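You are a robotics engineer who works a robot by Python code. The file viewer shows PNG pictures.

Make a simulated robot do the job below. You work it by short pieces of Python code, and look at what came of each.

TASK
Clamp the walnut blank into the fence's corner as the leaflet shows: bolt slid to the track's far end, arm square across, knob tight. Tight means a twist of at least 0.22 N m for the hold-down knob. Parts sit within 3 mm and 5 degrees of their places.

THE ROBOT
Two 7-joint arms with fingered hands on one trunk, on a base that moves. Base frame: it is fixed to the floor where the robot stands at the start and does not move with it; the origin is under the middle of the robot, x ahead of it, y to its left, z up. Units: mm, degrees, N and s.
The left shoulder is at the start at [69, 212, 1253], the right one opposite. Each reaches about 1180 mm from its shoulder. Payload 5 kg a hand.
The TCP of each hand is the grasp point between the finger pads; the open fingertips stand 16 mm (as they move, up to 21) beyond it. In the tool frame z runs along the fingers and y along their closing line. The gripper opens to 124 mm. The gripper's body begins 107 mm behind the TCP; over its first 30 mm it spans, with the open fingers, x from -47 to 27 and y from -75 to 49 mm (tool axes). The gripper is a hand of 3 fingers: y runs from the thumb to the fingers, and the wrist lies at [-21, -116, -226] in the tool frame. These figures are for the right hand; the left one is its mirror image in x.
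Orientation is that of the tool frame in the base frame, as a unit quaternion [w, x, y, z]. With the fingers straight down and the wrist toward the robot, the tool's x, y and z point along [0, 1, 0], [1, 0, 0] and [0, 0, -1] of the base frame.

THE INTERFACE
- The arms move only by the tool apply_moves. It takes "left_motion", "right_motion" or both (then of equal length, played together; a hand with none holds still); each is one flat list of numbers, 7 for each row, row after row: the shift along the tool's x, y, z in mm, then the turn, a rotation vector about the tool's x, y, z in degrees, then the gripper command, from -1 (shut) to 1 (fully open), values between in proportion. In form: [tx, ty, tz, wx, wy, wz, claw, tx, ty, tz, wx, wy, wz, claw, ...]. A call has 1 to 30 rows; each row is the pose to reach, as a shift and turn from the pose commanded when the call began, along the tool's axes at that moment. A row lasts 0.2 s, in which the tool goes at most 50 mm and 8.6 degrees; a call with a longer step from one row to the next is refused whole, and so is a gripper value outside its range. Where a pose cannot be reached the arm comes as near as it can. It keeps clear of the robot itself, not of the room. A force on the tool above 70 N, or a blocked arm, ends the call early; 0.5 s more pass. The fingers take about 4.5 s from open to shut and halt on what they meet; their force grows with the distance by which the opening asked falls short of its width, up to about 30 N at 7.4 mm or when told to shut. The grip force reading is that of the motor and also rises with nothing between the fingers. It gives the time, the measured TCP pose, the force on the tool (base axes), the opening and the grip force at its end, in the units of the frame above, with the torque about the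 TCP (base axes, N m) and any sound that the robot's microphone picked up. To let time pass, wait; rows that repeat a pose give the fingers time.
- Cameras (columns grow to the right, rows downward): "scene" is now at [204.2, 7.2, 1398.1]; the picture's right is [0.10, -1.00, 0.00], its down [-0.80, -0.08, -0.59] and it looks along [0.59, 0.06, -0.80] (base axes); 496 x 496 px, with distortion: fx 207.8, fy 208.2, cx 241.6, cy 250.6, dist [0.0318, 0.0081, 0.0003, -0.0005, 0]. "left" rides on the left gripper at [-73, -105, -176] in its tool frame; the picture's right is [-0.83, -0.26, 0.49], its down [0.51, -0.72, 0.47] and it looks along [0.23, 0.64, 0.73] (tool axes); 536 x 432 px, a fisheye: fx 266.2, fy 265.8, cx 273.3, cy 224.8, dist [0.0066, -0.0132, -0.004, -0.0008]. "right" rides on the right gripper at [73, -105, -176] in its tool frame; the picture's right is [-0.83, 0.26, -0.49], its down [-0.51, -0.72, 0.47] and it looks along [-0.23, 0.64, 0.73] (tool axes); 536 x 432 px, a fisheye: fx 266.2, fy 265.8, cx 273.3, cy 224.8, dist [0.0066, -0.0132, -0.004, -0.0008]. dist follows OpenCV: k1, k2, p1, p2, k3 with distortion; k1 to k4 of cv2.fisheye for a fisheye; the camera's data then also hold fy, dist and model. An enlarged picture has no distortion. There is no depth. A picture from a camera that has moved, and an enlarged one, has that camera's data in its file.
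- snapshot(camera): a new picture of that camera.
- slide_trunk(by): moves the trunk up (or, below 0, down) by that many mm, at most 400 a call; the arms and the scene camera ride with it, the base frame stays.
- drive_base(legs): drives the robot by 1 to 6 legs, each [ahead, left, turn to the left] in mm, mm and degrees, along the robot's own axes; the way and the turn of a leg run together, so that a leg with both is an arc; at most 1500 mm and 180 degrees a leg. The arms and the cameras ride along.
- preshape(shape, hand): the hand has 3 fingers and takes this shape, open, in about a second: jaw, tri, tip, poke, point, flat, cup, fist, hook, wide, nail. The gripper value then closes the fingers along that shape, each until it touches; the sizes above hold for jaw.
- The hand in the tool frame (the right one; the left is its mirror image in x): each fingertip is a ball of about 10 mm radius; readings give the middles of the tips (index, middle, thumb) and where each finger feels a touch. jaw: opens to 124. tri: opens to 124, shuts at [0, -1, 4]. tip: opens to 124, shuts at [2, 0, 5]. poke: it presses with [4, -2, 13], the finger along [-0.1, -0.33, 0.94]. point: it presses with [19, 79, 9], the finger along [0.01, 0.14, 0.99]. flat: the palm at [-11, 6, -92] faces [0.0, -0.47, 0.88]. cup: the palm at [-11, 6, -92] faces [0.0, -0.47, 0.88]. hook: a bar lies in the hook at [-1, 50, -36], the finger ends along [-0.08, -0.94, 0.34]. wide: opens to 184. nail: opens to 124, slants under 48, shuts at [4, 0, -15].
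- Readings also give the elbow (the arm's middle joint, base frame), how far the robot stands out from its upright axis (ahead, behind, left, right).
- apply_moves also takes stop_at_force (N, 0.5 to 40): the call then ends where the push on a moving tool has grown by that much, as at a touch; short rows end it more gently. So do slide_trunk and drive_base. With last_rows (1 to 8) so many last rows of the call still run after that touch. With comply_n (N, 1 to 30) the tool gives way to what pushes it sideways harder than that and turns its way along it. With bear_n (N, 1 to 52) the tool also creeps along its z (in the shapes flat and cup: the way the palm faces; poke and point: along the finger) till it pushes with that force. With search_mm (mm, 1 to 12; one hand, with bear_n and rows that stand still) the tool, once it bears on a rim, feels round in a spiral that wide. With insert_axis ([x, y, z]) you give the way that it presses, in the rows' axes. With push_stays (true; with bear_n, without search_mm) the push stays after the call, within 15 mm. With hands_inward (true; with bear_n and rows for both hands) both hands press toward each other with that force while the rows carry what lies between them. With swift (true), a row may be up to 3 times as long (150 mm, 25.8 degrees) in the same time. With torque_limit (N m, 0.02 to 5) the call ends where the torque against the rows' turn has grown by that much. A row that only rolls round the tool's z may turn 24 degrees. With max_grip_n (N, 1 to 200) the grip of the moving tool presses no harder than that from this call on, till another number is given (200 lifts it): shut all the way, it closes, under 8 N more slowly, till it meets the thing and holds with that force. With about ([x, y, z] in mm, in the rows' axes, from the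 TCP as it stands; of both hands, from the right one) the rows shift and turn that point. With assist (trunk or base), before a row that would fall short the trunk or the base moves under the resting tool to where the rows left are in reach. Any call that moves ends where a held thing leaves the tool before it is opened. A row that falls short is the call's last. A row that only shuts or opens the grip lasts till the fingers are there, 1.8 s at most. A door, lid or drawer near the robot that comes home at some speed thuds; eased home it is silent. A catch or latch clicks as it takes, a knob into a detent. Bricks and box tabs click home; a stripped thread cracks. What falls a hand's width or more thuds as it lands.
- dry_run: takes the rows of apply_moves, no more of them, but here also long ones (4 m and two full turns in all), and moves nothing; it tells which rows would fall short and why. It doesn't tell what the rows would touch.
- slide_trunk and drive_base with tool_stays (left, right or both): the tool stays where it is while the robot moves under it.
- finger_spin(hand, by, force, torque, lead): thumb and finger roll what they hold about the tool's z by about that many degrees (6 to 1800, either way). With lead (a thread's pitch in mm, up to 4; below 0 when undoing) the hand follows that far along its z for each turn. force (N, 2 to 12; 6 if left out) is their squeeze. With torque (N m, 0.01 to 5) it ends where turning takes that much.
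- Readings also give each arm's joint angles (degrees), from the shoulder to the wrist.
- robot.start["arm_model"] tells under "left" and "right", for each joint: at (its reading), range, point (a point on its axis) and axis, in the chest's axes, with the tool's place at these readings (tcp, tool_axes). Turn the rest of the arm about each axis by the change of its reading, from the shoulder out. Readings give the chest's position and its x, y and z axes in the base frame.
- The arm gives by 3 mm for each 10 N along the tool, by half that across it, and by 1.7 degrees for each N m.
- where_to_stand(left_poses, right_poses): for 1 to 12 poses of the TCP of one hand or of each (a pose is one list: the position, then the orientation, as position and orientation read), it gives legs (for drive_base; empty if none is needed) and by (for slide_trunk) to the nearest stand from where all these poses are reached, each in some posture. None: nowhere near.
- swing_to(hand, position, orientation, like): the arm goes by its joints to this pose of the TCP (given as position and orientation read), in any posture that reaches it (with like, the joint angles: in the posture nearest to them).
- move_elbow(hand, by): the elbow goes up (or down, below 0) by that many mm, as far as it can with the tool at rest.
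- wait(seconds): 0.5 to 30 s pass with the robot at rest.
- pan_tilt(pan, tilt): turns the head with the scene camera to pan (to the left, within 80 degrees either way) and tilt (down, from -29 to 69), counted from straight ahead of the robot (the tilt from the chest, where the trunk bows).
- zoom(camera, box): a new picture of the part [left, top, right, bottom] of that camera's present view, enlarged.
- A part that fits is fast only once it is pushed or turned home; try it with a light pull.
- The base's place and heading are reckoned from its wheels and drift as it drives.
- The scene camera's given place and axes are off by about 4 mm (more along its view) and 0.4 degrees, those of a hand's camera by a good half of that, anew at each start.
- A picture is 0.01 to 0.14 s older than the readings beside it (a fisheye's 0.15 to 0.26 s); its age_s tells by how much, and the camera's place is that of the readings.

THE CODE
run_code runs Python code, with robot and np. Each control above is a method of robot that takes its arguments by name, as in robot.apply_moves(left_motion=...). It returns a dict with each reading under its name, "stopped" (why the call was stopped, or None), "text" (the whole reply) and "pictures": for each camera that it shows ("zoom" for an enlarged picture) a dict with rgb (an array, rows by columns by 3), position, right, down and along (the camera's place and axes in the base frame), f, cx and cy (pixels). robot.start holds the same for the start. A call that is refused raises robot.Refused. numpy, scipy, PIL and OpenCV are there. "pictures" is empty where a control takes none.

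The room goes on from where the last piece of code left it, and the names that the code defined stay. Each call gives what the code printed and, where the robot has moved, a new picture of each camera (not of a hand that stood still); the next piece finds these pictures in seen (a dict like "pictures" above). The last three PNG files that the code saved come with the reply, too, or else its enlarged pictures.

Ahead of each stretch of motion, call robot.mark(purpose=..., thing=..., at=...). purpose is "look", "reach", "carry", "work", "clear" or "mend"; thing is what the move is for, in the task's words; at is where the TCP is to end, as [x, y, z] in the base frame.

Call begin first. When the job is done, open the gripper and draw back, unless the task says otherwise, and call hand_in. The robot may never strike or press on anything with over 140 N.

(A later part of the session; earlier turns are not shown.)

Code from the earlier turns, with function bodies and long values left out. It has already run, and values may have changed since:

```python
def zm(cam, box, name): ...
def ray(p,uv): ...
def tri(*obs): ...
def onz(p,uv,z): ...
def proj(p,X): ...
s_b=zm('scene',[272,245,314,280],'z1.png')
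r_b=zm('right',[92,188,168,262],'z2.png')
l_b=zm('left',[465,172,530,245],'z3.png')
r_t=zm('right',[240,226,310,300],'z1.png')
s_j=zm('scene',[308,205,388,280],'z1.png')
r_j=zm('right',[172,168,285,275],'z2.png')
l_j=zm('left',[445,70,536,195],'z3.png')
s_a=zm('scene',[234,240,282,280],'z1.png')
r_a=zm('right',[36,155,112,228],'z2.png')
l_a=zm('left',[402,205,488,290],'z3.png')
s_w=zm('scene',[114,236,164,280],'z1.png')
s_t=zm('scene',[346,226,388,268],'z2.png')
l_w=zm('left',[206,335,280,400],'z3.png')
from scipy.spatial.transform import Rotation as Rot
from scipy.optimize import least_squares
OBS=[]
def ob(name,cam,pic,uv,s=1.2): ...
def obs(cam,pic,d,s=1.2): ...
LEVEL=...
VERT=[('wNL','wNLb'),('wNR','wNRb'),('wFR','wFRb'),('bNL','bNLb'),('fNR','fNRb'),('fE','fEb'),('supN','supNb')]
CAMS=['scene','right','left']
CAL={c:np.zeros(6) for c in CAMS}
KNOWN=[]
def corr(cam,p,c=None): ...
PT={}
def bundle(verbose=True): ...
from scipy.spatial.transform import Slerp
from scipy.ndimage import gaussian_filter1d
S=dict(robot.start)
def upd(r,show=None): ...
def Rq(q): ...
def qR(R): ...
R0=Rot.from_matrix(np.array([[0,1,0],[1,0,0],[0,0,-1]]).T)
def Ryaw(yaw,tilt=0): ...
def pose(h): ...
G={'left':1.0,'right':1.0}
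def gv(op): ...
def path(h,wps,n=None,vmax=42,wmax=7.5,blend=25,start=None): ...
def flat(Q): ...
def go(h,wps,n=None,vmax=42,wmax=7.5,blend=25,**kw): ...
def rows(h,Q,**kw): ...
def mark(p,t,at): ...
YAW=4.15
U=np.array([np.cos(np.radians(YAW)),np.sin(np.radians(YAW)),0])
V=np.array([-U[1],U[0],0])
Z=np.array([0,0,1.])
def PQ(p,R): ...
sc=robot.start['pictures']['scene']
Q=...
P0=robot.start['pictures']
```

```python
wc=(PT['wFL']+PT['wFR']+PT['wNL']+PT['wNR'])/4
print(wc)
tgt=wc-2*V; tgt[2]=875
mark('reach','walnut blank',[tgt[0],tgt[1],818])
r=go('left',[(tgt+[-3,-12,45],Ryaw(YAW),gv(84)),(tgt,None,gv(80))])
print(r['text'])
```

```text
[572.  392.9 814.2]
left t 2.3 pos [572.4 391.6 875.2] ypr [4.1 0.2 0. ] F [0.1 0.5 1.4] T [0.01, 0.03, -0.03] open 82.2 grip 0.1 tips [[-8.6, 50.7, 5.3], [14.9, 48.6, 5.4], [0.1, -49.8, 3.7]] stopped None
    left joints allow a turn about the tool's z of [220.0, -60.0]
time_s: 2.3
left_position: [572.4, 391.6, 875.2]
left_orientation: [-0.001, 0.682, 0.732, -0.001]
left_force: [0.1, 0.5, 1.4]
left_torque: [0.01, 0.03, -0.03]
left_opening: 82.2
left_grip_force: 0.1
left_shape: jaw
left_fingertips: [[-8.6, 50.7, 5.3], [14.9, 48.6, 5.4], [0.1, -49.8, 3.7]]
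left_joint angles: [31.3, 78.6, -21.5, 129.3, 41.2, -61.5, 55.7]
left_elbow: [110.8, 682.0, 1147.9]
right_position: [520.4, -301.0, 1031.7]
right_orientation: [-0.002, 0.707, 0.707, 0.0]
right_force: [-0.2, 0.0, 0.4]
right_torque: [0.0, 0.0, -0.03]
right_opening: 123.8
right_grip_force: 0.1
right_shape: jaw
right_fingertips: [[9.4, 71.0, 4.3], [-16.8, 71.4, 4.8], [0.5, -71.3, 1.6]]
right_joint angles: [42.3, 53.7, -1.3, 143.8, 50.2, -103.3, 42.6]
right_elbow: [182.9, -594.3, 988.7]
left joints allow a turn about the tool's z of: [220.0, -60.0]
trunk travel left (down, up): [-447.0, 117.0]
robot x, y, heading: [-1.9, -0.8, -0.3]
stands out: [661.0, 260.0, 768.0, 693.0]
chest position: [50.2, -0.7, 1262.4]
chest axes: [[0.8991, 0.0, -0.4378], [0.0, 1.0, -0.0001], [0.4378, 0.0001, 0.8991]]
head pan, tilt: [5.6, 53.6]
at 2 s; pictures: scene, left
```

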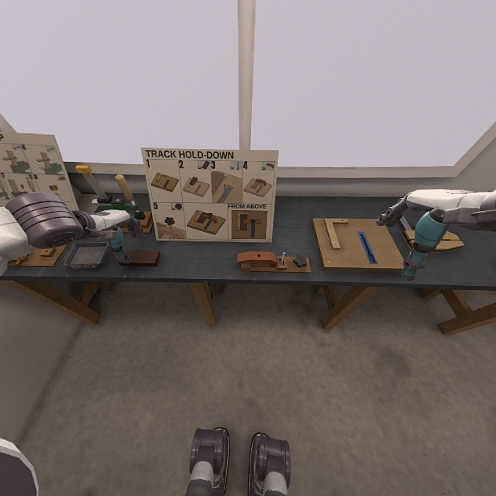

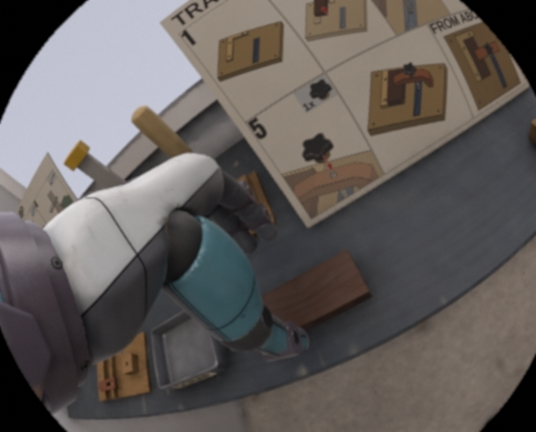

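```python
l_w2=zm('left',[255,230,385,365],'z1.png')
s_l=zm('scene',[138,145,240,245],'z2.png')
l_l2=zm('left',[430,0,536,170],'z3.png')
for n in ['wFR','wNR','wNRb','wFRb']: print(n,proj(corr('left',l_w2),PT[n]))
for n in ['leaf','noseF','noseN','supF','bolt','sNL']: print(n,proj(corr('left',l_l2),PT[n]))
```

```text
wFR [331.7  68.3]
wNR [418.4 221.2]
wNRb [435.5 243. ]
wFRb [351.7  96. ]
leaf [440.7 328.5]
noseF [420.1 422.6]
noseN [494.6 442.6]
supF [399.9 418.8]
bolt [1029.    97.4]
sNL [1510.   -88.8]
at 2 s; pictures: z1.png, z2.png, z3.png
```

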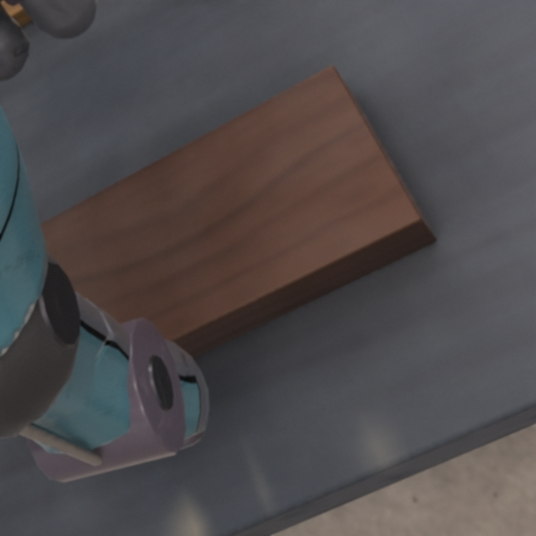

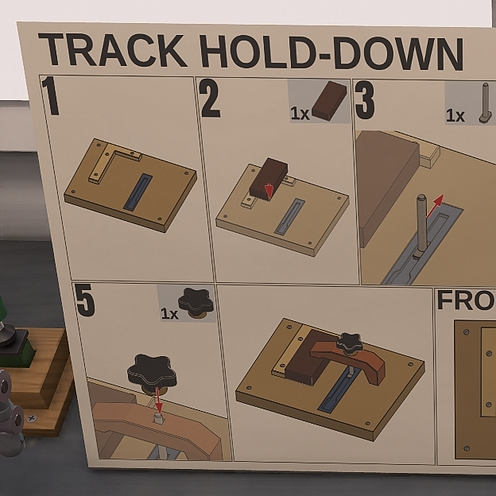

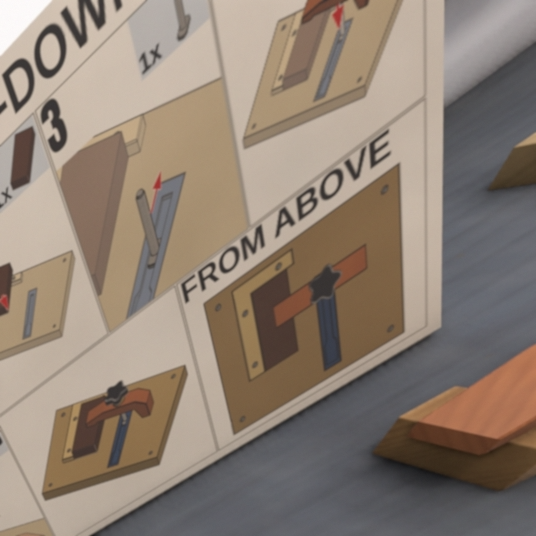

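```python
obs('left',l_w2,dict(wFR=(334,66),wNR=(421,218),wNRb=(437,240)),1.5)
obs('left',l_l2,dict(leaf=(441,326),noseN=(496,441),supF=(400,417)),1.5)
bundle(False)
for n in ['wFL','wNL','wFR','wNR','wNRb','fin','fNR','fNRb','sNL','sFL','sFR','bolt']: print(n,PT[n])
d=lambda a,b: round(float(np.linalg.norm(PT[a]-PT[b])),1)
print(d('wFL','wFR'),d('wNL','wNR'),d('wNR','wFR'),d('wNR','wNRb'),d('sNL','sFL'),d('sFL','sFR'))
```

```text
rms 0.5823201998743273
scene [-0.84, -0.03, 3.44, -0.24, 0.03, 0.2]
right [-0.28, 0.2, -1.33, -0.02, 0.02, -0.02]
left [0.06, -0.5, 0.16, 0.03, -0.15, 0.1]
  big bFL left [ 1.1 -2.7]
  big bNL left [ 3.  -0.8]
wFL [592.6 453.7 815.7]
wNL [543.3 449.6 815.8]
wFR [600.9 332.9 815.7]
wNR [551.7 329.4 815.7]
wNRb [551.7 329.5 794.1]
fin [ 782.9 -276.   826.1]
fNR [ 663.4 -285.   826. ]
fNRb [ 663.5 -285.2  816.8]
sNL [ 607.5 -241.9  816.8]
sFL [ 792.3 -228.7  816.7]
sFR [ 808.2 -452.6  816.7]
bolt [598.6 -88.1 860.6]
121.1 120.5 49.3 21.6 185.4 224.5
at 2 s; pictures: none, as the robot has not moved
```

```python
wc=(PT['wFL']+PT['wFR']+PT['wNL']+PT['wNR'])/4
tgt=wc-2*V; tgt[2]=814
mark('reach','walnut blank',tgt)
r=go('left',[(tgt,Ryaw(YAW),gv(68))],vmax=20)
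r=rows('left',[[0,0,0,0,0,0,gv(38)]])
```

```text
left t 4.0 pos [572.3 389.2 816.1] ypr [4. 0. 0.] F [-0.7  1.   5.6] T [0.0, -0.13, 0.03] open 65.9 grip 0.0 tips [[-7.3, 42.1, 4.9], [15.3, 43.9, 5.3], [-1.0, -43.2, 4.0]] stopped None
    left_touch [[-12.9, 45.5, 15.7], [10.6, 41.0, 17.0], [-4.8, -48.3, 15.4]]
    left joints allow a turn about the tool's z of [220.0, -110.0]
left t 5.5 pos [571.5 387.7 815.1] ypr [ 4.1 -0.4 -0.1] F [-1.2  1.6  6.7] T [-0.04, -0.03, 0.03] open 37.5 grip 12.3 tips [[-8.5, 32.1, 4.8], [15.9, 19.0, 2.2], [1.6, -32.2, 2.9]] stopped None
    left_mean force [-1.21, 0.19, 6.31]
    left_touch [[-9.0, 27.3, 7.2], None, [-1.2, -26.1, 3.7]]
    left joints allow a turn about the tool's z of [220.0, -110.0]
at 6 s; pictures: scene, left
```

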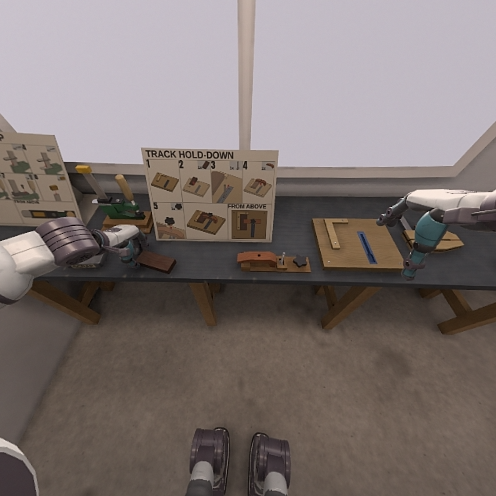

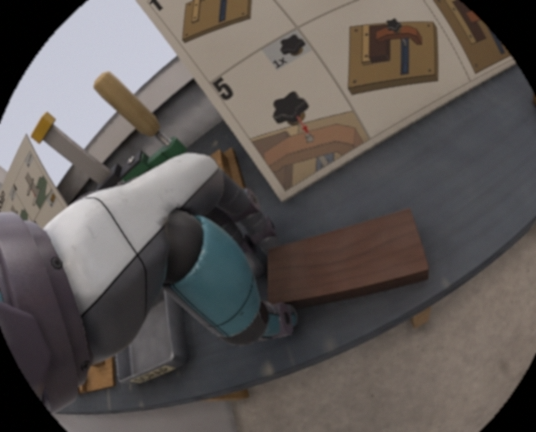

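```python
print(r['text'])
l_w3=zm('left',[235,180,440,360],'z1.png')
s_w3=zm('scene',[105,215,185,290],'z2.png')
for n in ['wFR','wNR','wNRb','wFRb','wFL','wNL']: print(n,proj(corr('left',l_w3),PT[n]),proj(corr('scene',s_w3),PT[n]))
```

```text
time_s: 5.5
left_position: [571.5, 387.7, 815.1]
left_orientation: [0.003, 0.682, 0.732, 0.002]
left_force: [-1.2, 1.6, 6.7]
left_mean force: [-1.21, 0.19, 6.31]
left_torque: [-0.04, -0.03, 0.03]
left_opening: 37.5
left_grip_force: 12.3
left_shape: jaw
left_fingertips: [[-8.5, 32.1, 4.8], [15.9, 19.0, 2.2], [1.6, -32.2, 2.9]]
left_touch: [[-9.0, 27.3, 7.2], -, [-1.2, -26.1, 3.7]]
left_joint angles: [28.0, 74.2, -23.8, 126.5, 33.9, -58.6, 56.3]
left_elbow: [106.5, 670.7, 1114.4]
right_position: [521.2, -301.8, 1032.2]
right_orientation: [-0.002, 0.707, 0.707, 0.0]
right_force: [-0.3, -0.6, -0.8]
right_mean force: [-0.16, -0.15, 0.1]
right_torque: [-0.02, 0.01, -0.02]
right_opening: 123.8
right_grip_force: 0.1
right_shape: jaw
right_fingertips: [[9.4, 71.0, 4.3], [-16.8, 71.4, 4.8], [0.5, -71.3, 1.6]]
right_joint angles: [42.3, 53.7, -1.3, 143.8, 50.2, -103.3, 42.6]
right_elbow: [182.9, -594.3, 988.7]
left joints allow a turn about the tool's z of: [220.0, -110.0]
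trunk travel left (down, up): [-447.0, 117.0]
robot x, y, heading: [-1.9, -0.8, -0.3]
stands out: [642.0, 260.0, 760.0, 694.0]
chest position: [50.8, -0.7, 1262.5]
chest axes: [[0.8993, 0.0002, -0.4374], [0.0, 1.0, 0.0003], [0.4374, -0.0003, 0.8993]]
head pan, tilt: [5.6, 53.6]
wFR [189.5 133.4] [331.1 236.9]
wNR [245.8 238.8] [306.7 312.9]
wNRb [262.5 259.7] [320.1 334.8]
wFRb [207.8 158.2] [343.5 259.5]
wFL [-50.8 273.1] [111.1 232.3]
wNL [-37.  385.5] [ 78.5 308.2]
at 6 s; pictures: z1.png, z2.png
```

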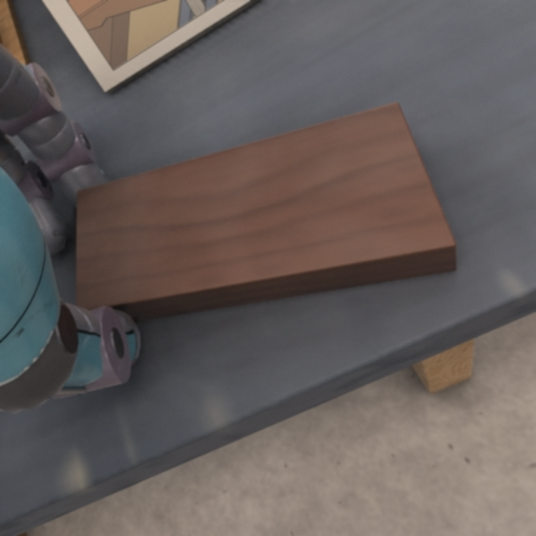

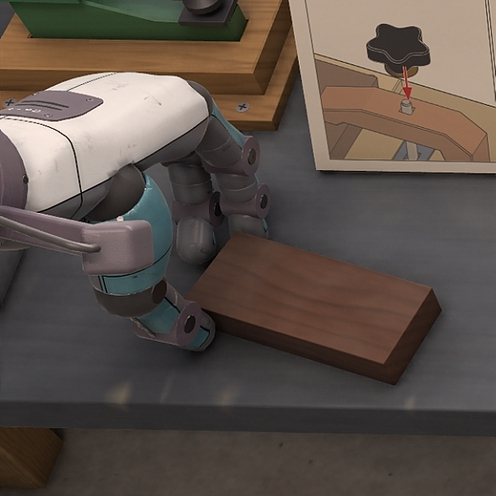

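```python
obs('left',l_w3,dict(xFR=(399,103),xNR=(455,245),xNRb=(456,269),xFL=(78,191),leafL=(107,92)),1.2)
obs('scene',s_w3,dict(xFR=(432,287),xNR=(386,362),xNRb=(396,384),xFRb=(441,309),xFL=(238,230),xNL=(186,298),leafL=(316,169)),1.2)
LEVEL.append(['xFR','xNR','xFL','xNL','wFL']);LEVEL.append(['xNRb','xFRb','wNRb']);VERT+= [('xNR','xNRb'),('xFR','xFRb')]
bundle(False); print(PT['wNRb'])
KNOWN.append(('wNRb',2,799.8,0.5))
bundle(False)
for n in ['xFL','xNL','xFR','xNR','xNRb','fin','fNR','fNRb','sNL','sFL','sFR','bolt']: print(n,PT[n])
print(d('wFL','wFR'),d('wNL','wNR'),d('wNR','wFR'),d('wNR','wNRb'),d('sNL','sFL'),d('sFL','sFR'),d('xFL','xFR'),d('xNL','xNR'),d('xNR','xFR'))
xc=(PT['xFL']+PT['xFR']+PT['xNL']+PT['xNR'])/4
e=PT['xFL']+PT['xNL']-PT['xFR']-PT['xNR']; xyaw=np.degrees(np.arctan2(e[1],e[0]))-90
print(xc,xyaw)
```

```text
rms 0.5942576336397514
scene [-0.8, 0.06, 3.62, -0.24, 0.05, 0.17]
right [-0.25, 0.25, -1.42, -0.02, 0.04, -0.04]
left [0.03, -0.57, 0.18, 0.0, -0.1, 0.06]
  big bFL left [ 1.2 -2.8]
  big bNL left [ 3.1 -0.8]
[551.3 328.9 794.8]
rms 0.6119842661168166
scene [-0.06, -0.65, 0.7, -0.21, -0.03, 0.18]
right [0.25, -0.31, -4.31, 0.03, 0.04, -0.02]
left [-0.9, -1.39, -3.38, -0.02, -0.15, 0.09]
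  big bFL left [ 1.2 -2.7]
  big bNL left [ 3.1 -0.7]
xFL [597.8 383.4 820.9]
xNL [552.3 394.3 820.9]
xFR [570.8 267.  821. ]
xNR [523.5 277.5 821. ]
xNRb [523.4 277.6 799.6]
fin [ 780.6 -275.2  830.4]
fNR [ 661.4 -284.2  830.3]
fNRb [ 661.5 -284.4  821.2]
sNL [ 605.6 -241.3  821.2]
sFL [ 790.  -228.   821.1]
sFR [ 805.9 -451.2  821.1]
bolt [596.8 -88.  864.7]
120.4 119.8 49.1 21.2 184.8 223.8 119.5 120.2 48.5
[561.1 330.5 821. ] -13.461577638381414
at 6 s; pictures: none, as the robot has not moved
```

```python
Rx=Ryaw(xyaw)
tgt=xc-2*Rx.apply([1,0,0]); tgt[2]=819.5
mark('mend','walnut blank',tgt)
r=rows('left',[[0,0,-3,0,0,0,gv(60)],[0,1,-5,0,0,0,gv(80)],[0,1,-5,0,0,0,gv(84)]])
r=go('left',[(tgt,Rx,gv(76))],vmax=18,wmax=6)
l_w4=zm('left',[235,180,440,360],'z1.png')
s_w4=zm('scene',[115,215,195,290],'z2.png')
for n in ['xFR','xNR','xNRb','xFL','xNL']: print(n,proj(corr('left',l_w4),PT[n]),proj(corr('scene',s_w4),PT[n]))
```

```text
left t 7.2 pos [572.2 387.2 818.4] ypr [ 4.  -0.2 -0. ] F [-0.7  1.   0.1] T [-0.01, 0.0, -0.01] open 84.0 grip 0.1 tips [[-9.7, 51.8, 5.2], [16.4, 50.6, 4.7], [0.4, -53.2, 4.4]] stopped None
    left joints allow a turn about the tool's z of [220.0, -110.0]
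left t 8.9 pos [561.5 330.  820.2] ypr [-13.2   0.1  -0.1] F [ 0.6 -0.4 -0.8] T [0.01, -0.01, 0.02] open 76.3 grip 0.0 tips [[-8.7, 47.6, 5.3], [15.5, 48.2, 5.5], [-0.1, -49.0, 4.5]] stopped None
    left joints allow a turn about the tool's z of [220.0, -70.0]
xFR [195.1 130.4] [370.5 287.7]
xNR [252.8 232.7] [323.9 362.9]
xNRb [269.2 253.3] [335.5 384. ]
xFL [-41.1 270.2] [176.8 230.5]
xNL [-27.8 376. ] [124.9 297.9]
at 9 s; pictures: scene, left, z1.png, z2.png
```

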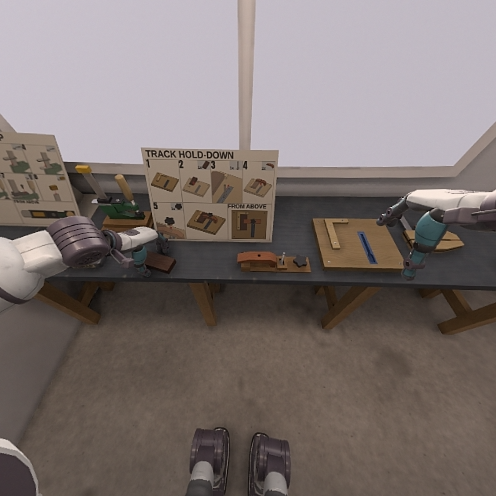

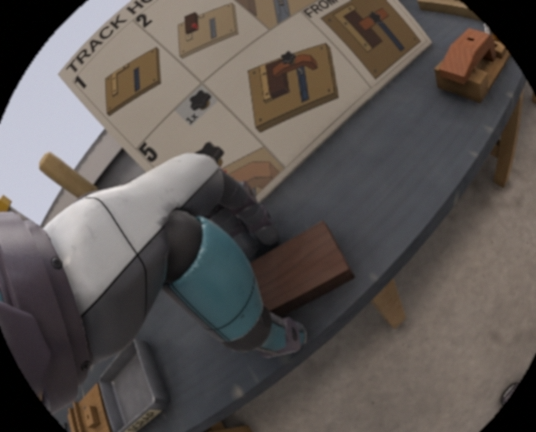

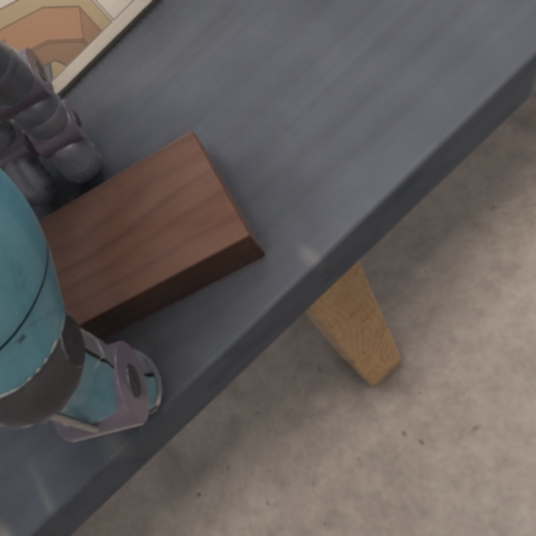

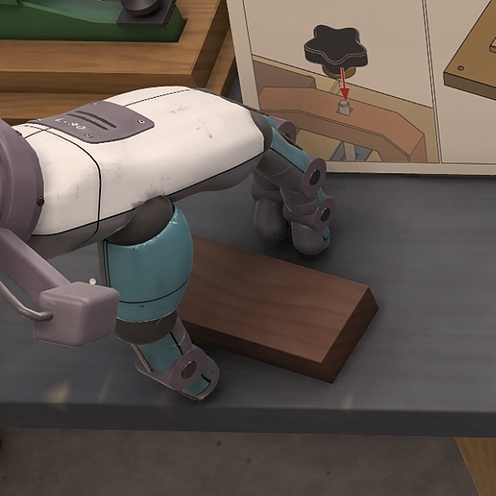

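```python
mark('reach','walnut blank',[561.5,330,819])
r=rows('left',[[0,0,1,0,0,0,gv(62)],[0,0,1,0,0,0,gv(36)],[0,0,1,0,0,0,gv(36)]])
l_w5=zm('left',[235,190,385,360],'z1.png')
```

```text
left t 10.8 pos [561.9 330.3 818.5] ypr [-13.2   0.1  -0.1] F [0.7 0.1 1.2] T [-0.03, 0.03, -0.03] open 41.6 grip 25.2 tips [[-9.3, 29.5, 4.8], [15.5, 29.7, 5.5], [0.5, -33.1, 3.1]] stopped None
    left_mean force [0.06, -0.1, 0.81]
    left_touch [[-8.9, 24.4, 4.6], [15.4, 23.9, 4.8], [-0.2, -25.5, 2.9]]
    left joints allow a turn about the tool's z of [220.0, -70.0]
at 11 s; pictures: scene, left, z1.png
```

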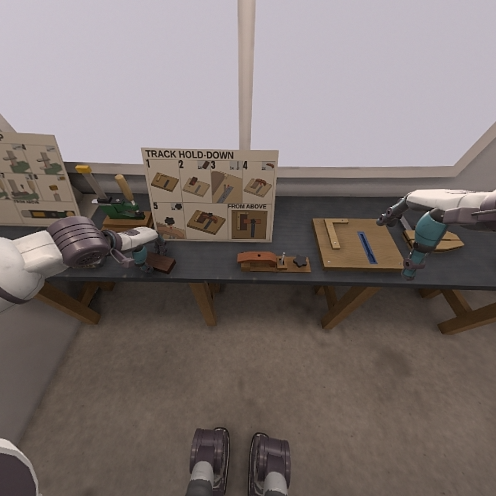

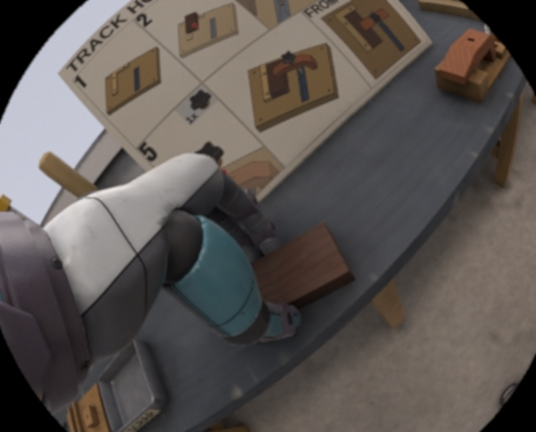

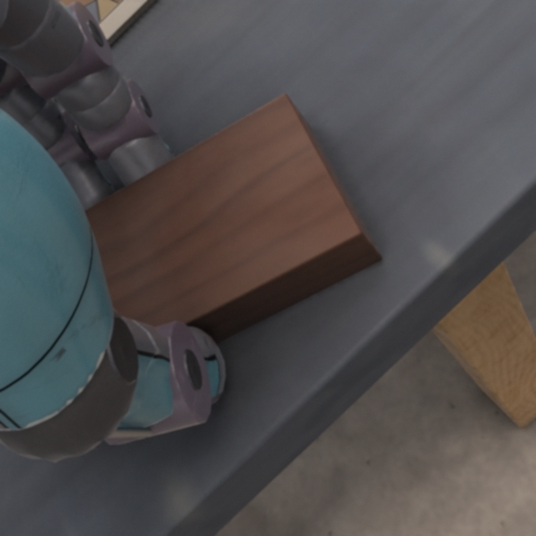

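```python
p,R=pose('left')
c=corr('left',l_w5)
A=R.inv().apply(onz(c,(286,94),821.3)-p);B=R.inv().apply(onz(c,(362,232),821.3)-p)
print(A,B)
BL_c=(A+B)/2+np.array([60,0,0]); print('blank centre in tool',BL_c)
def both(wl,wr,n=None,vmax=42,wmax=7.5,blend=25,**kw):
    if n is None: n=max(len(path('left',wl,None,vmax,wmax,blend)),len(path('right',wr,None,vmax,wmax,blend)))
    QL=path('left',wl,n,vmax,wmax,blend);QR=path('right',wr,n,vmax,wmax,blend)
    r=robot.apply_moves(left_motion=flat(QL),right_motion=flat(QR),**kw);G['left']=float(QL[-1,6]);G['right']=float(QR[-1,6])
    return upd(r,['left','right'])
Rp=Ryaw(YAW-90)
tgt=PT['fin']-65*U-57*V-Rp.apply(BL_c*[1,1,0]); tgt[2]=866
print(tgt)
QL=path('left',[([562,325,900],None,None),([585,20,928],Ryaw(-50),None),([700,-280,905],Rp,None),(tgt,Rp,None)],blend=50)
n=len(QL)
QR=path('right',[([535,-430,1020],Ryaw(0),None)],n=10); QR=np.r_[QR,np.repeat(QR[-1:],n-10,0)]
print(n,robot.dry_run(left_motion=flat(QL),right_motion=flat(QR))['text'])
mark('carry','walnut blank',[tgt[0],tgt[1],840])
r=upd(robot.apply_moves(left_motion=flat(QL),right_motion=flat(QR)),['left','right'])
print(S['left_joint angles'],S['chest position'],S['left_elbow'])
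```

```text
[-58.5  21.8  -2.7] [-58.9 -27.   -2.7]
blank centre in tool [ 1.3 -2.6 -2.7]
[ 718.8 -339.5  866. ]
21 every row is in reach
left fingertips at the last pose, as now bent (base frame): [[711.0, -371.0, 861.0], [735.0, -370.0, 861.0], [716.0, -306.0, 863.0]]
right fingertips at the last pose, as now bent (base frame): [[606.0, -421.0, 1016.0], [607.0, -446.0, 1015.0], [463.0, -430.0, 1018.0]]
left t 15.7 pos [ 720.  -339.9  868. ] ypr [-86.   -0.    0.1] F [ 0.   0.3 -0.7] T [-0.01, 0.01, -0.01] open 41.6 grip 24.1 tips [[-9.3, 29.5, 4.8], [15.5, 29.7, 5.5], [-1.6, -33.4, 3.4]] stopped None
    left_touch [[-9.3, 22.5, 4.8], [14.7, 22.8, 5.5], [-0.3, -26.5, 2.6]]
    left joints allow a turn about the tool's z of [50.0, -100.0]
right t 15.7 pos [ 535.6 -430.3 1021. ] ypr [0.  0.2 0.2] F [ 0.  -0.3  0.2] T [-0.02, 0.01, -0.02] open 123.8 grip 0.2 tips [[9.4, 71.0, 4.3], [-16.8, 71.4, 4.8], [0.5, -71.3, 1.6]] stopped None
    right joints allow a turn about the tool's z of [60.0, -220.0]
[89.3, -3.2, -68.8, 66.3, 72.1, -64.1, -26.5] [50.9, -0.2, 1263.2] [499.8, 151.9, 1053.1]
at 16 s; pictures: scene, right, left
```

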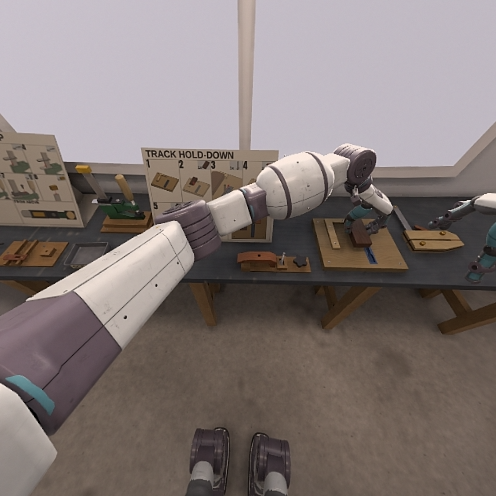

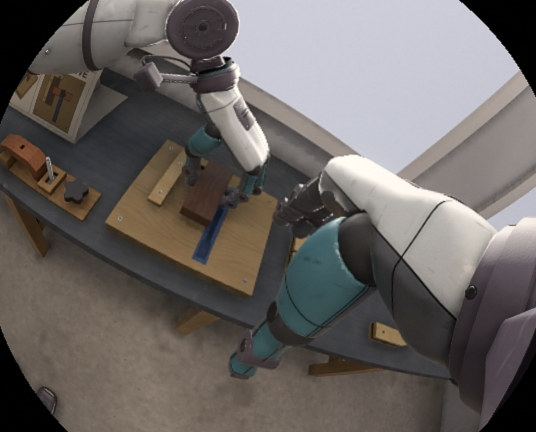

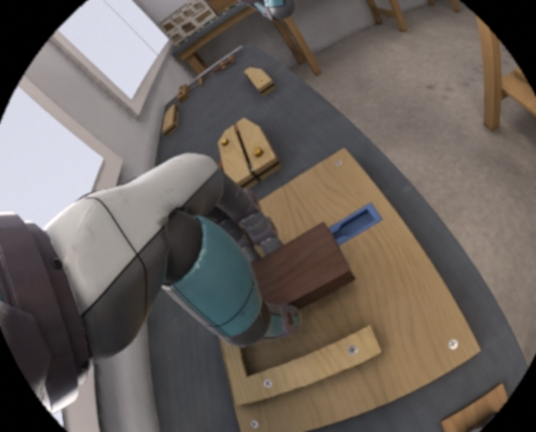

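```python
l_j2=zm('left',[215,240,410,432],'z1.png')
l_j3=zm('left',[310,140,500,370],'z2.png')
r_j2=zm('right',[100,130,275,305],'z3.png')
def pred(cam,p,names=None):
    c=corr(cam,p);H,W=p['rgb'].shape[:2];out={}
    for n in (names or PT):
        uv=proj(c,PT[n])
        if 0<=uv[0]<W and 0<=uv[1]<H: out[n]=tuple(round(float(v),1) for v in uv)
    print(out)
J=['sFL','sNL','sFR','f1','f2','f3','fin','fNL','fNR','tNL','tNR','eNL','eNR','eFL','eFR','bNL','bFL']
pred('left',l_j2,J);pred('left',l_j3,J);pred('right',r_j2,J)
```

```text
{'sFL': (117.7, 426.5), 'sFR': (48.3, 4.1), 'f1': (149.1, 301.4), 'f2': (323.6, 227.0), 'f3': (72.4, 200.6), 'fin': (107.1, 285.1), 'fNL': (394.2, 242.2), 'fNR': (355.3, 173.0), 'bFL': (92.7, 501.8)}
{'sNL': (319.5, 410.3), 'f2': (102.4, 388.0), 'fNL': (159.5, 400.3), 'fNR': (128.0, 344.4), 'tNL': (144.1, 172.0), 'tNR': (123.0, 145.9), 'eNL': (130.3, 173.8), 'eNR': (116.6, 155.7), 'eFL': (85.6, 198.3), 'eFR': (73.4, 180.3), 'bNL': (415.8, 447.5)}
{'sFL': (259.8, 87.1), 'sNL': (106.3, 276.3), 'sFR': (522.1, 234.7), 'f1': (288.7, 129.8), 'f2': (233.0, 207.8), 'f3': (373.5, 142.7), 'fin': (315.8, 122.8), 'fNL': (195.6, 220.9), 'fNR': (237.0, 240.4), 'tNL': (324.0, 379.7), 'tNR': (360.5, 395.7), 'eNL': (333.9, 372.8), 'eNR': (358.5, 383.9), 'eFL': (352.5, 333.5), 'eFR': (375.9, 343.7), 'bNL': (50.2, 286.1), 'bFL': (246.2, 60.7)}
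at 16 s; pictures: z1.png, z2.png, z3.png
```

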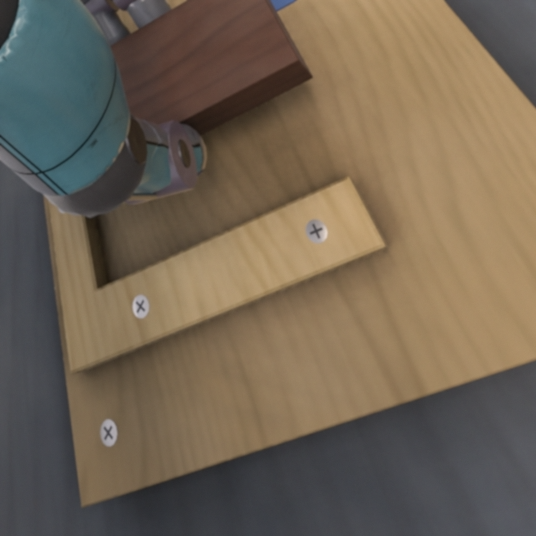

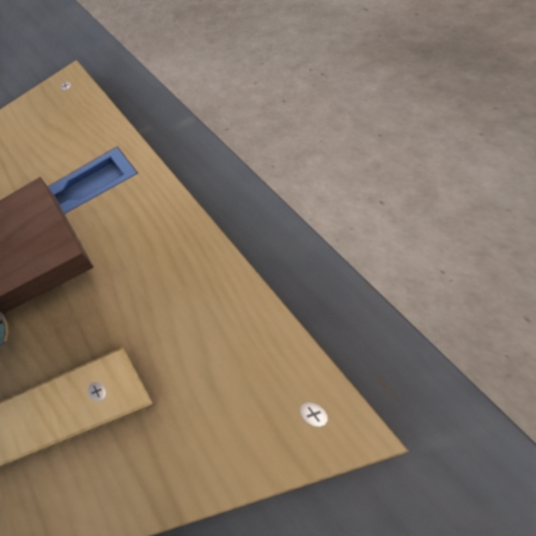

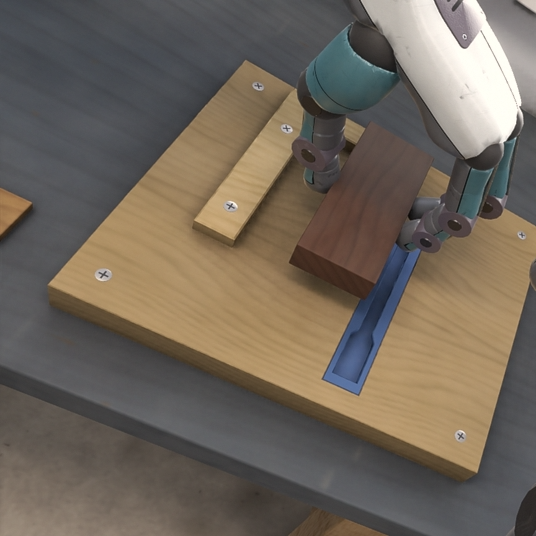

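```python
OBS[:]=[o for o in OBS if not (o[2] is l_j and o[0] in ('bFL','bNL'))]
obs('left',l_j2,dict(sFL=(108.5,432.5),f1=(140.5,306),f2=(316.5,231),fin=(97,289),fNL=(386,246),fNR=(349,177),bFL=(82,506),yNRb=(312,76)),1.3)
obs('left',l_j3,dict(sNL=(314,414.5),f2=(97,391),fNL=(153,403),fNR=(123,348),tNL=(138,173),tNR=(118,146.5),bNL=(408,451),sNR=(66,86),bNR=(76,60),yFR=(40,178),yNRb=(93,266)),1.2)
obs('right',r_j2,dict(sFL=(258,86),sNL=(103.5,274.5),sFR=(522,235),f1=(286.5,128.5),f2=(231,206),fNL=(194,219),fNR=(235,239),tNL=(322,378),tNR=(359,395),bNL=(48,285),bFL=(245,60),sNR=(460.5,436),bNR=(477,473),yNR=(298,246),yFR=(375,283),yNRb=(290,261),yFRb=(363,298),yNL=(371,121),yFL=(434,158)),1.2)
LEVEL[0].append('sNR');LEVEL[1].append('bNR');VERT+=[('yNR','yNRb'),('yFR','yFRb')];LEVEL+=[['yNR','yFR','yNL','yFL'],['yNRb','yFRb']]
bundle(False)
for n in ['yFL','yNL','yFR','yNR','yNRb','fin','fNR','fNRb','sNL','sFL','sFR','sNR','bolt','wNRb']: print(n,PT[n])
print(d('sNL','sFL'),d('sFL','sFR'),d('sNL','sNR'),d('sNR','sFR'),d('bNL','bNR'),d('bNL','bFL'))
def uv_(X): e=np.array(X)-PT['fin']; return np.array([e@U,e@V,X[2]])
for n in ['yFL','yNL','yFR','yNR','fNR','fE','tFL','tNL']: print(n,uv_(PT[n]))
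print(uv_(pose('left')[0]))
```

```text
rms 0.5930804173046776
scene [1.99, -1.13, 2.19, -0.13, 0.01, 0.1]
right [1.28, -0.48, -2.76, 0.13, 0.15, -0.06]
left [0.75, -3.27, -2.72, 0.07, -0.15, 0.03]
yFL [ 778.2 -360.3  869. ]
yNL [ 775.2 -311.6  869. ]
yFR [ 660.6 -368.4  869.1]
yNR [ 656.6 -320.5  868.9]
yNRb [ 656.7 -320.4  849.5]
fin [ 781.1 -276.3  833.1]
fNR [ 661.8 -285.   833. ]
fNRb [ 661.9 -285.3  824. ]
sNL [ 606.4 -242.4  824. ]
sFL [ 790.  -229.1  823.9]
sFR [ 806.1 -451.6  823.9]
sNR [ 622.3 -465.3  824. ]
bolt [598.2 -90.1 865.7]
wNRb [551.5 326.  799.3]
184.0 223.1 223.5 184.3 258.8 218.7
yFL [ -9.  -83.6 869. ]
yNL [ -8.4 -34.7 869. ]
yFR [-126.8  -83.1  869.1]
yNR [-127.3  -35.   868.9]
fNR [-119.6   -0.   833. ]
fE [  0.5 -60.4 833. ]
tFL [-35.7 -83.  823.9]
tNL [-174.9  -83.1  824. ]
[-65.5 -59.  868. ]
at 16 s; pictures: none, as the robot has not moved
```

```python
p,R=pose('left')
t1=p+4*U+2*V; t1[2]=848; t2=t1.copy(); t2[2]=838.5
mark('carry','walnut blank',t2)
Q=[np.r_[R.inv().apply(x-p),0,0,0,G['left']] for x in [p+(t1-p)*k for k in (.2,.5,.8,1)]+[t1+(t2-t1)*k for k in (.25,.45,.6,.75,.88,1)]]
r=rows('left',Q,stop_at_force=3)
print(uv_(pose('left')[0]),S['robot x, y, heading'])
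l_=zm('left',[215,200,420,432],'z1.png')
r_=zm('right',[130,130,260,260],'z2.png')
```

```text
left t 17.8 pos [ 721.  -337.9  842.9] ypr [-86.   -0.    0.1] F [ 0.  -0.4  0.2] T [0.06, -0.01, -0.01] open 41.9 grip 24.2 tips [[-9.3, 29.5, 4.8], [15.5, 29.7, 5.5], [-1.6, -33.4, 3.4]] stopped stopped in row 8 (left hand): the force on the tool changed by as much as was asked; the commanded pose now lies on the row's line, as far along as the tool got
    left_touch [[-8.2, 22.5, 4.7], [13.8, 23.1, 5.2], [-0.9, -26.7, 2.4]]
    left joints allow a turn about the tool's z of [50.0, -110.0]
    stopped in row 8 (left hand) the force on the tool changed by as much as was asked; the commanded pose now lies on the row's line, as far along as the tool got
[-64.4 -57.1 842.9] [-1.9, -0.8, -0.3]
at 18 s; pictures: scene, left, z1.png, z2.png
```

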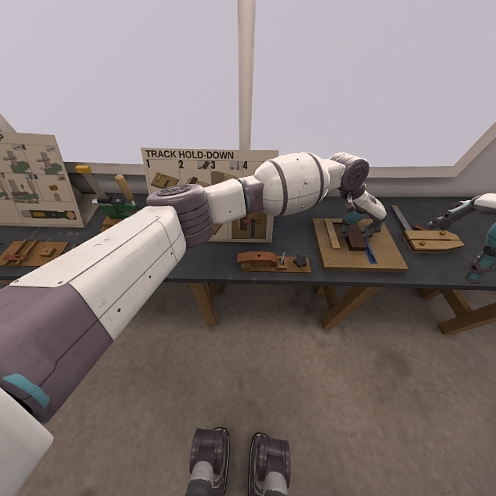

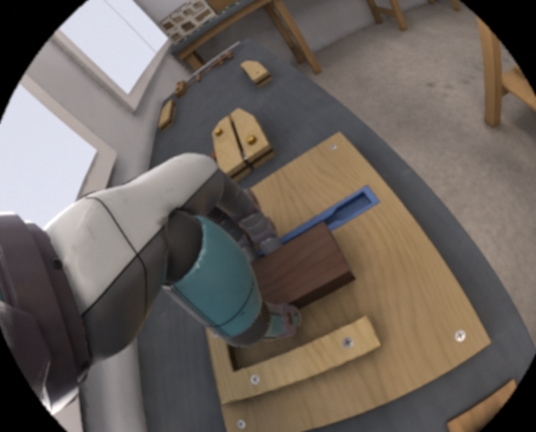

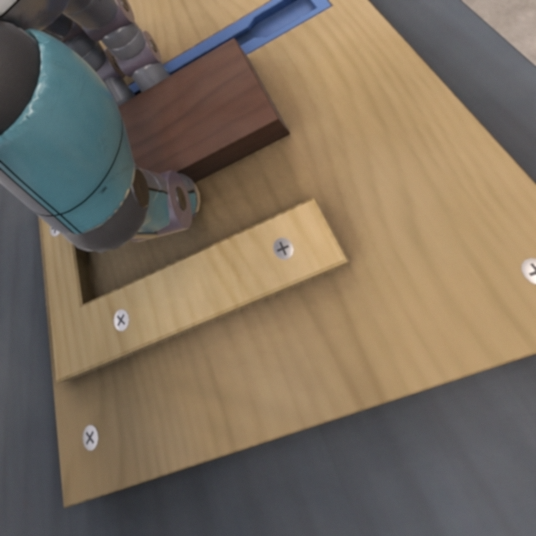

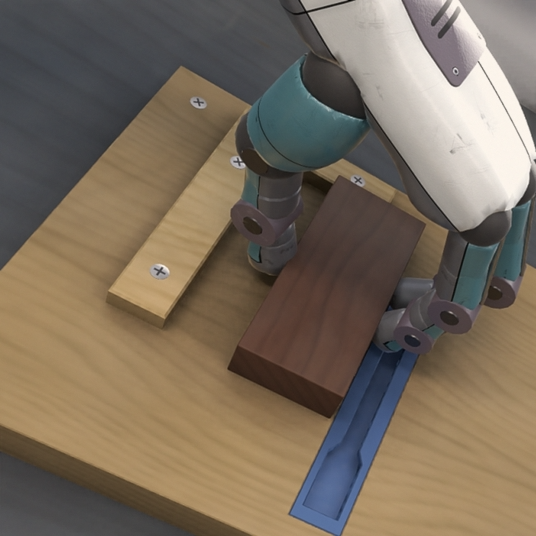

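```python
def line(h,t,ks,R2=None,g=None,**kw):
    p,R=pose(h); w=np.zeros(3) if R2 is None else np.degrees((R.inv()*R2).as_rotvec())
    g=G[h] if g is None else g
    return rows(h,[np.r_[R.inv().apply((np.array(t)-p)*k),w*k,g] for k in ks],**kw)
p,R=pose('left')
mark('carry','walnut blank',p+8*U)
r=line('left',p+12*U,[.2,.4,.55,.7,.85,1],stop_at_force=4)
print(uv_(pose('left')[0]))
l_=zm('left',[215,200,420,432],'z1.png')
r_=zm('right',[130,130,260,260],'z2.png')
```

```text
left t 19.2 pos [ 726.5 -338.4  844.1] ypr [-86.1  -0.    0.1] F [-2.5 -0.9 -0.3] T [0.02, -0.02, -0.01] open 41.9 grip 24.9 tips [[-9.3, 29.5, 4.8], [15.5, 29.7, 5.5], [-1.6, -33.4, 3.4]] stopped stopped in row 5 (left hand): the force on the tool changed by as much as was asked; the commanded pose now lies on the row's line, as far along as the tool got
    left_touch [[-8.4, 23.1, 4.0], [15.2, 23.0, 5.6], [-0.8, -26.9, 2.8]]
    left joints allow a turn about the tool's z of [50.0, -110.0]
    stopped in row 5 (left hand) the force on the tool changed by as much as was asked; the commanded pose now lies on the row's line, as far along as the tool got
[-58.9 -58.  844.1]
at 19 s; pictures: scene, left, z1.png, z2.png
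```

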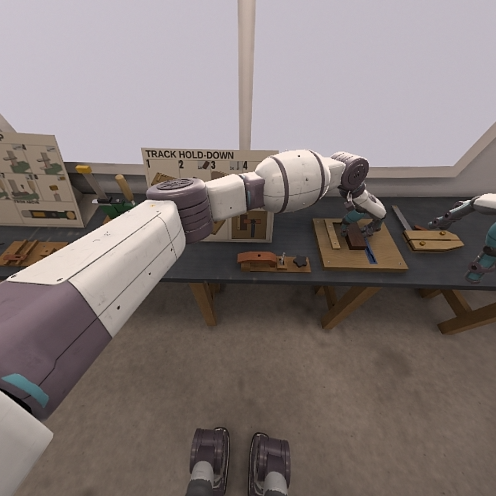

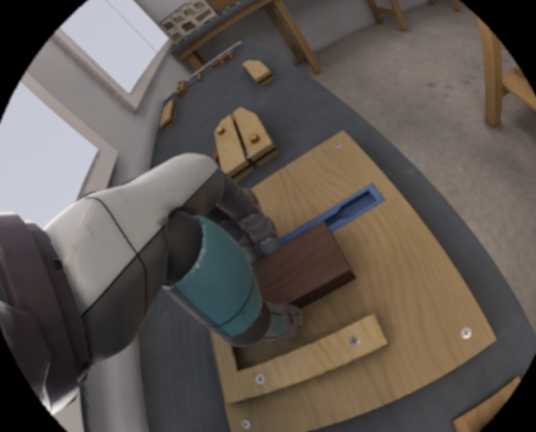

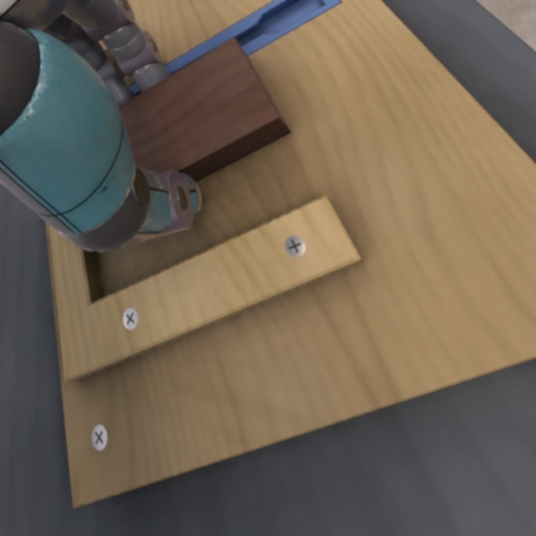

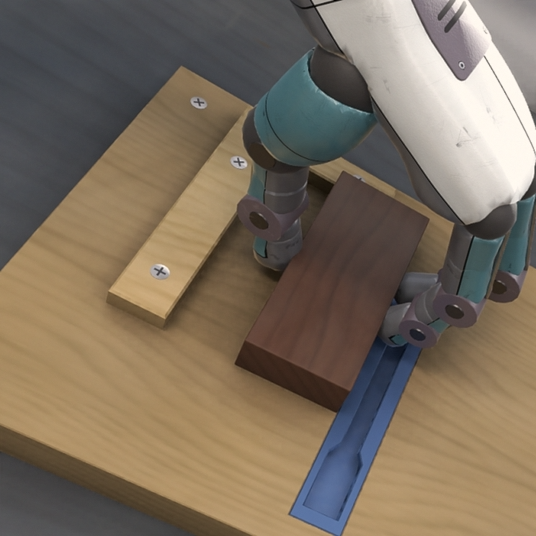

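```python
p,R=pose('left')
R2=Ryaw(YAW-90,8)
ft=np.array([3,37,5.]); f0=p+R.apply(ft)-0.7*Z
p2=f0-R2.apply(ft)
mark('work','walnut blank',p2+42*V)
w=np.degrees((R.inv()*R2).as_rotvec())
Q=[np.r_[0,0,1,0,0,0,gv(55)]]
for k,s in [(.3,0),(.7,1),(1,4),(1,9),(1,15),(1,22),(1,28),(1,33)]:
    Q.append(np.r_[R.inv().apply((p2-p)*k+s*V+s*0.02*U),w*k,gv(55)])
r=rows('left',Q)
p,R=pose('left');print(uv_(p))
r=line('left',p+14*V+0.5*U,[.2,.4,.55,.7,.85,1],stop_at_force=4)
print(uv_(pose('left')[0]))
l_=zm('left',[215,200,420,432],'z1.png')
r_=zm('right',[130,130,260,260],'z2.png')
```

```text
left t 21.5 pos [ 725.2 -306.9  847.3] ypr [-85.8   7.9  -0.3] F [ 0.5 -0.2 -0.5] T [0.01, -0.02, -0.01] open 55.2 grip 0.0 tips [[-8.0, 36.6, 4.4], [14.2, 36.5, 4.6], [0.4, -39.8, 3.4]] stopped None
    left joints allow a turn about the tool's z of [50.0, -110.0]
[-58.  -26.4 847.3]
left t 23.1 pos [ 723.9 -299.7  849.9] ypr [-85.7   7.8  -0.3] F [ 0.8 -4.2  0. ] T [-0.05, 0.04, -0.01] open 57.3 grip 0.0 tips [[-8.7, 38.1, 5.2], [15.2, 37.5, 4.3], [0.4, -39.8, 3.4]] stopped stopped in row 5 (left hand): the force on the tool changed by as much as was asked; the commanded pose now lies on the row's line, as far along as the tool got
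    left_touch [[-8.8, 29.5, 6.0], [15.8, 29.9, 6.3], None]
    left joints allow a turn about the tool's z of [50.0, -110.0]
    stopped in row 5 (left hand) the force on the tool changed by as much as was asked; the commanded pose now lies on the row's line, as far along as the tool got
[-58.7 -19.2 849.9]
at 23 s; pictures: scene, left, z1.png, z2.png
```

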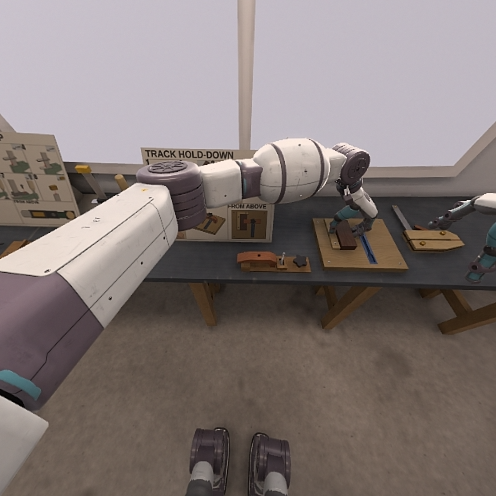

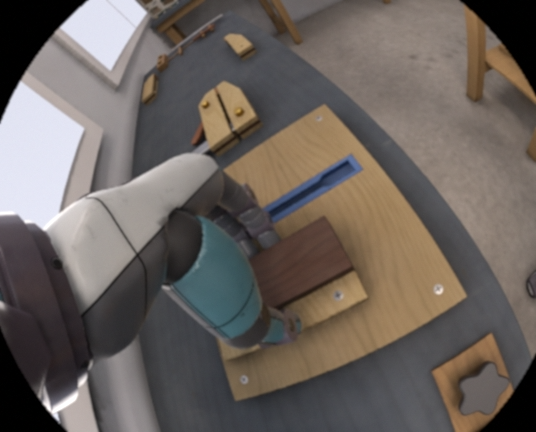

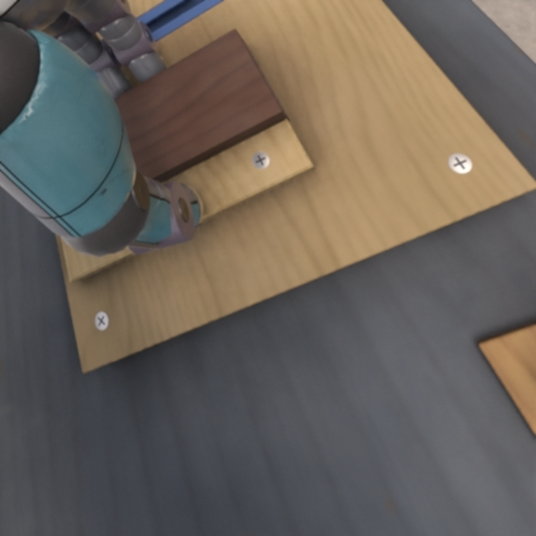

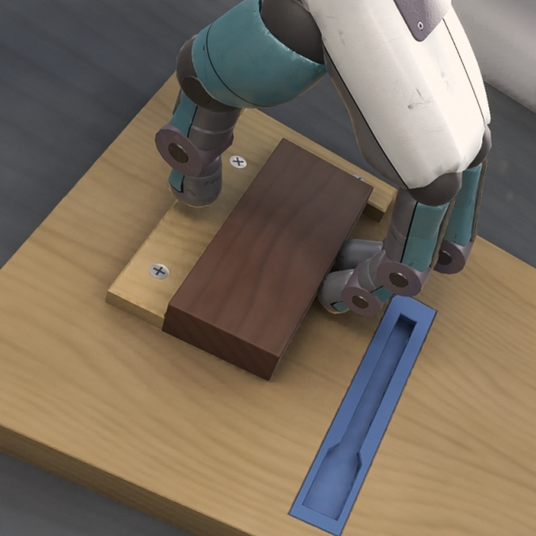

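```python
l_t4=zm('left',[262,130,372,240],'z1.png')
r_t4=zm('right',[178,190,254,270],'z2.png')
r_b4=zm('right',[25,145,105,225],'z3.png')
T=['tNL','tNR','tFL','tFR','eNL','eNR','eFL','eFR','kL','kR','slFL','slFR']
Bn=['bolt','trNR','trFR','hNR','hNL','hFR','pNL','pNR','pFR','pFL','heelN','heelF']
pred('left',l_t4,T);pred('right',r_t4,T);pred('right',r_b4,Bn)
```

```text
{'tNL': (476.6, 205.7), 'tNR': (418.9, 132.3), 'eNL': (438.1, 212.4), 'eNR': (399.9, 161.9), 'eFL': (309.3, 290.0), 'eFR': (274.6, 240.5), 'kL': (276.6, 294.5), 'kR': (261.4, 264.0)}
{'tNL': (112.9, 453.9), 'tNR': (206.9, 495.4), 'tFL': (308.1, 43.6), 'tFR': (383.5, 83.1), 'eNL': (138.3, 436.6), 'eNR': (201.8, 465.1), 'eFL': (186.4, 335.6), 'eFR': (246.7, 362.0), 'kL': (208.5, 321.9), 'kR': (240.8, 339.7), 'slFL': (316.0, 87.7), 'slFR': (346.8, 103.0)}
{'bolt': (200.8, 182.0), 'trNR': (433.9, 427.9), 'trFR': (519.9, 341.1), 'hNR': (240.6, 320.8), 'hNL': (145.2, 279.9), 'hFR': (333.4, 253.8), 'pNL': (197.6, 275.2), 'pNR': (238.2, 292.8), 'pFR': (291.1, 256.6), 'pFL': (252.7, 239.2), 'heelN': (129.6, 228.5), 'heelF': (202.5, 186.1)}
at 23 s; pictures: z1.png, z2.png, z3.png
```

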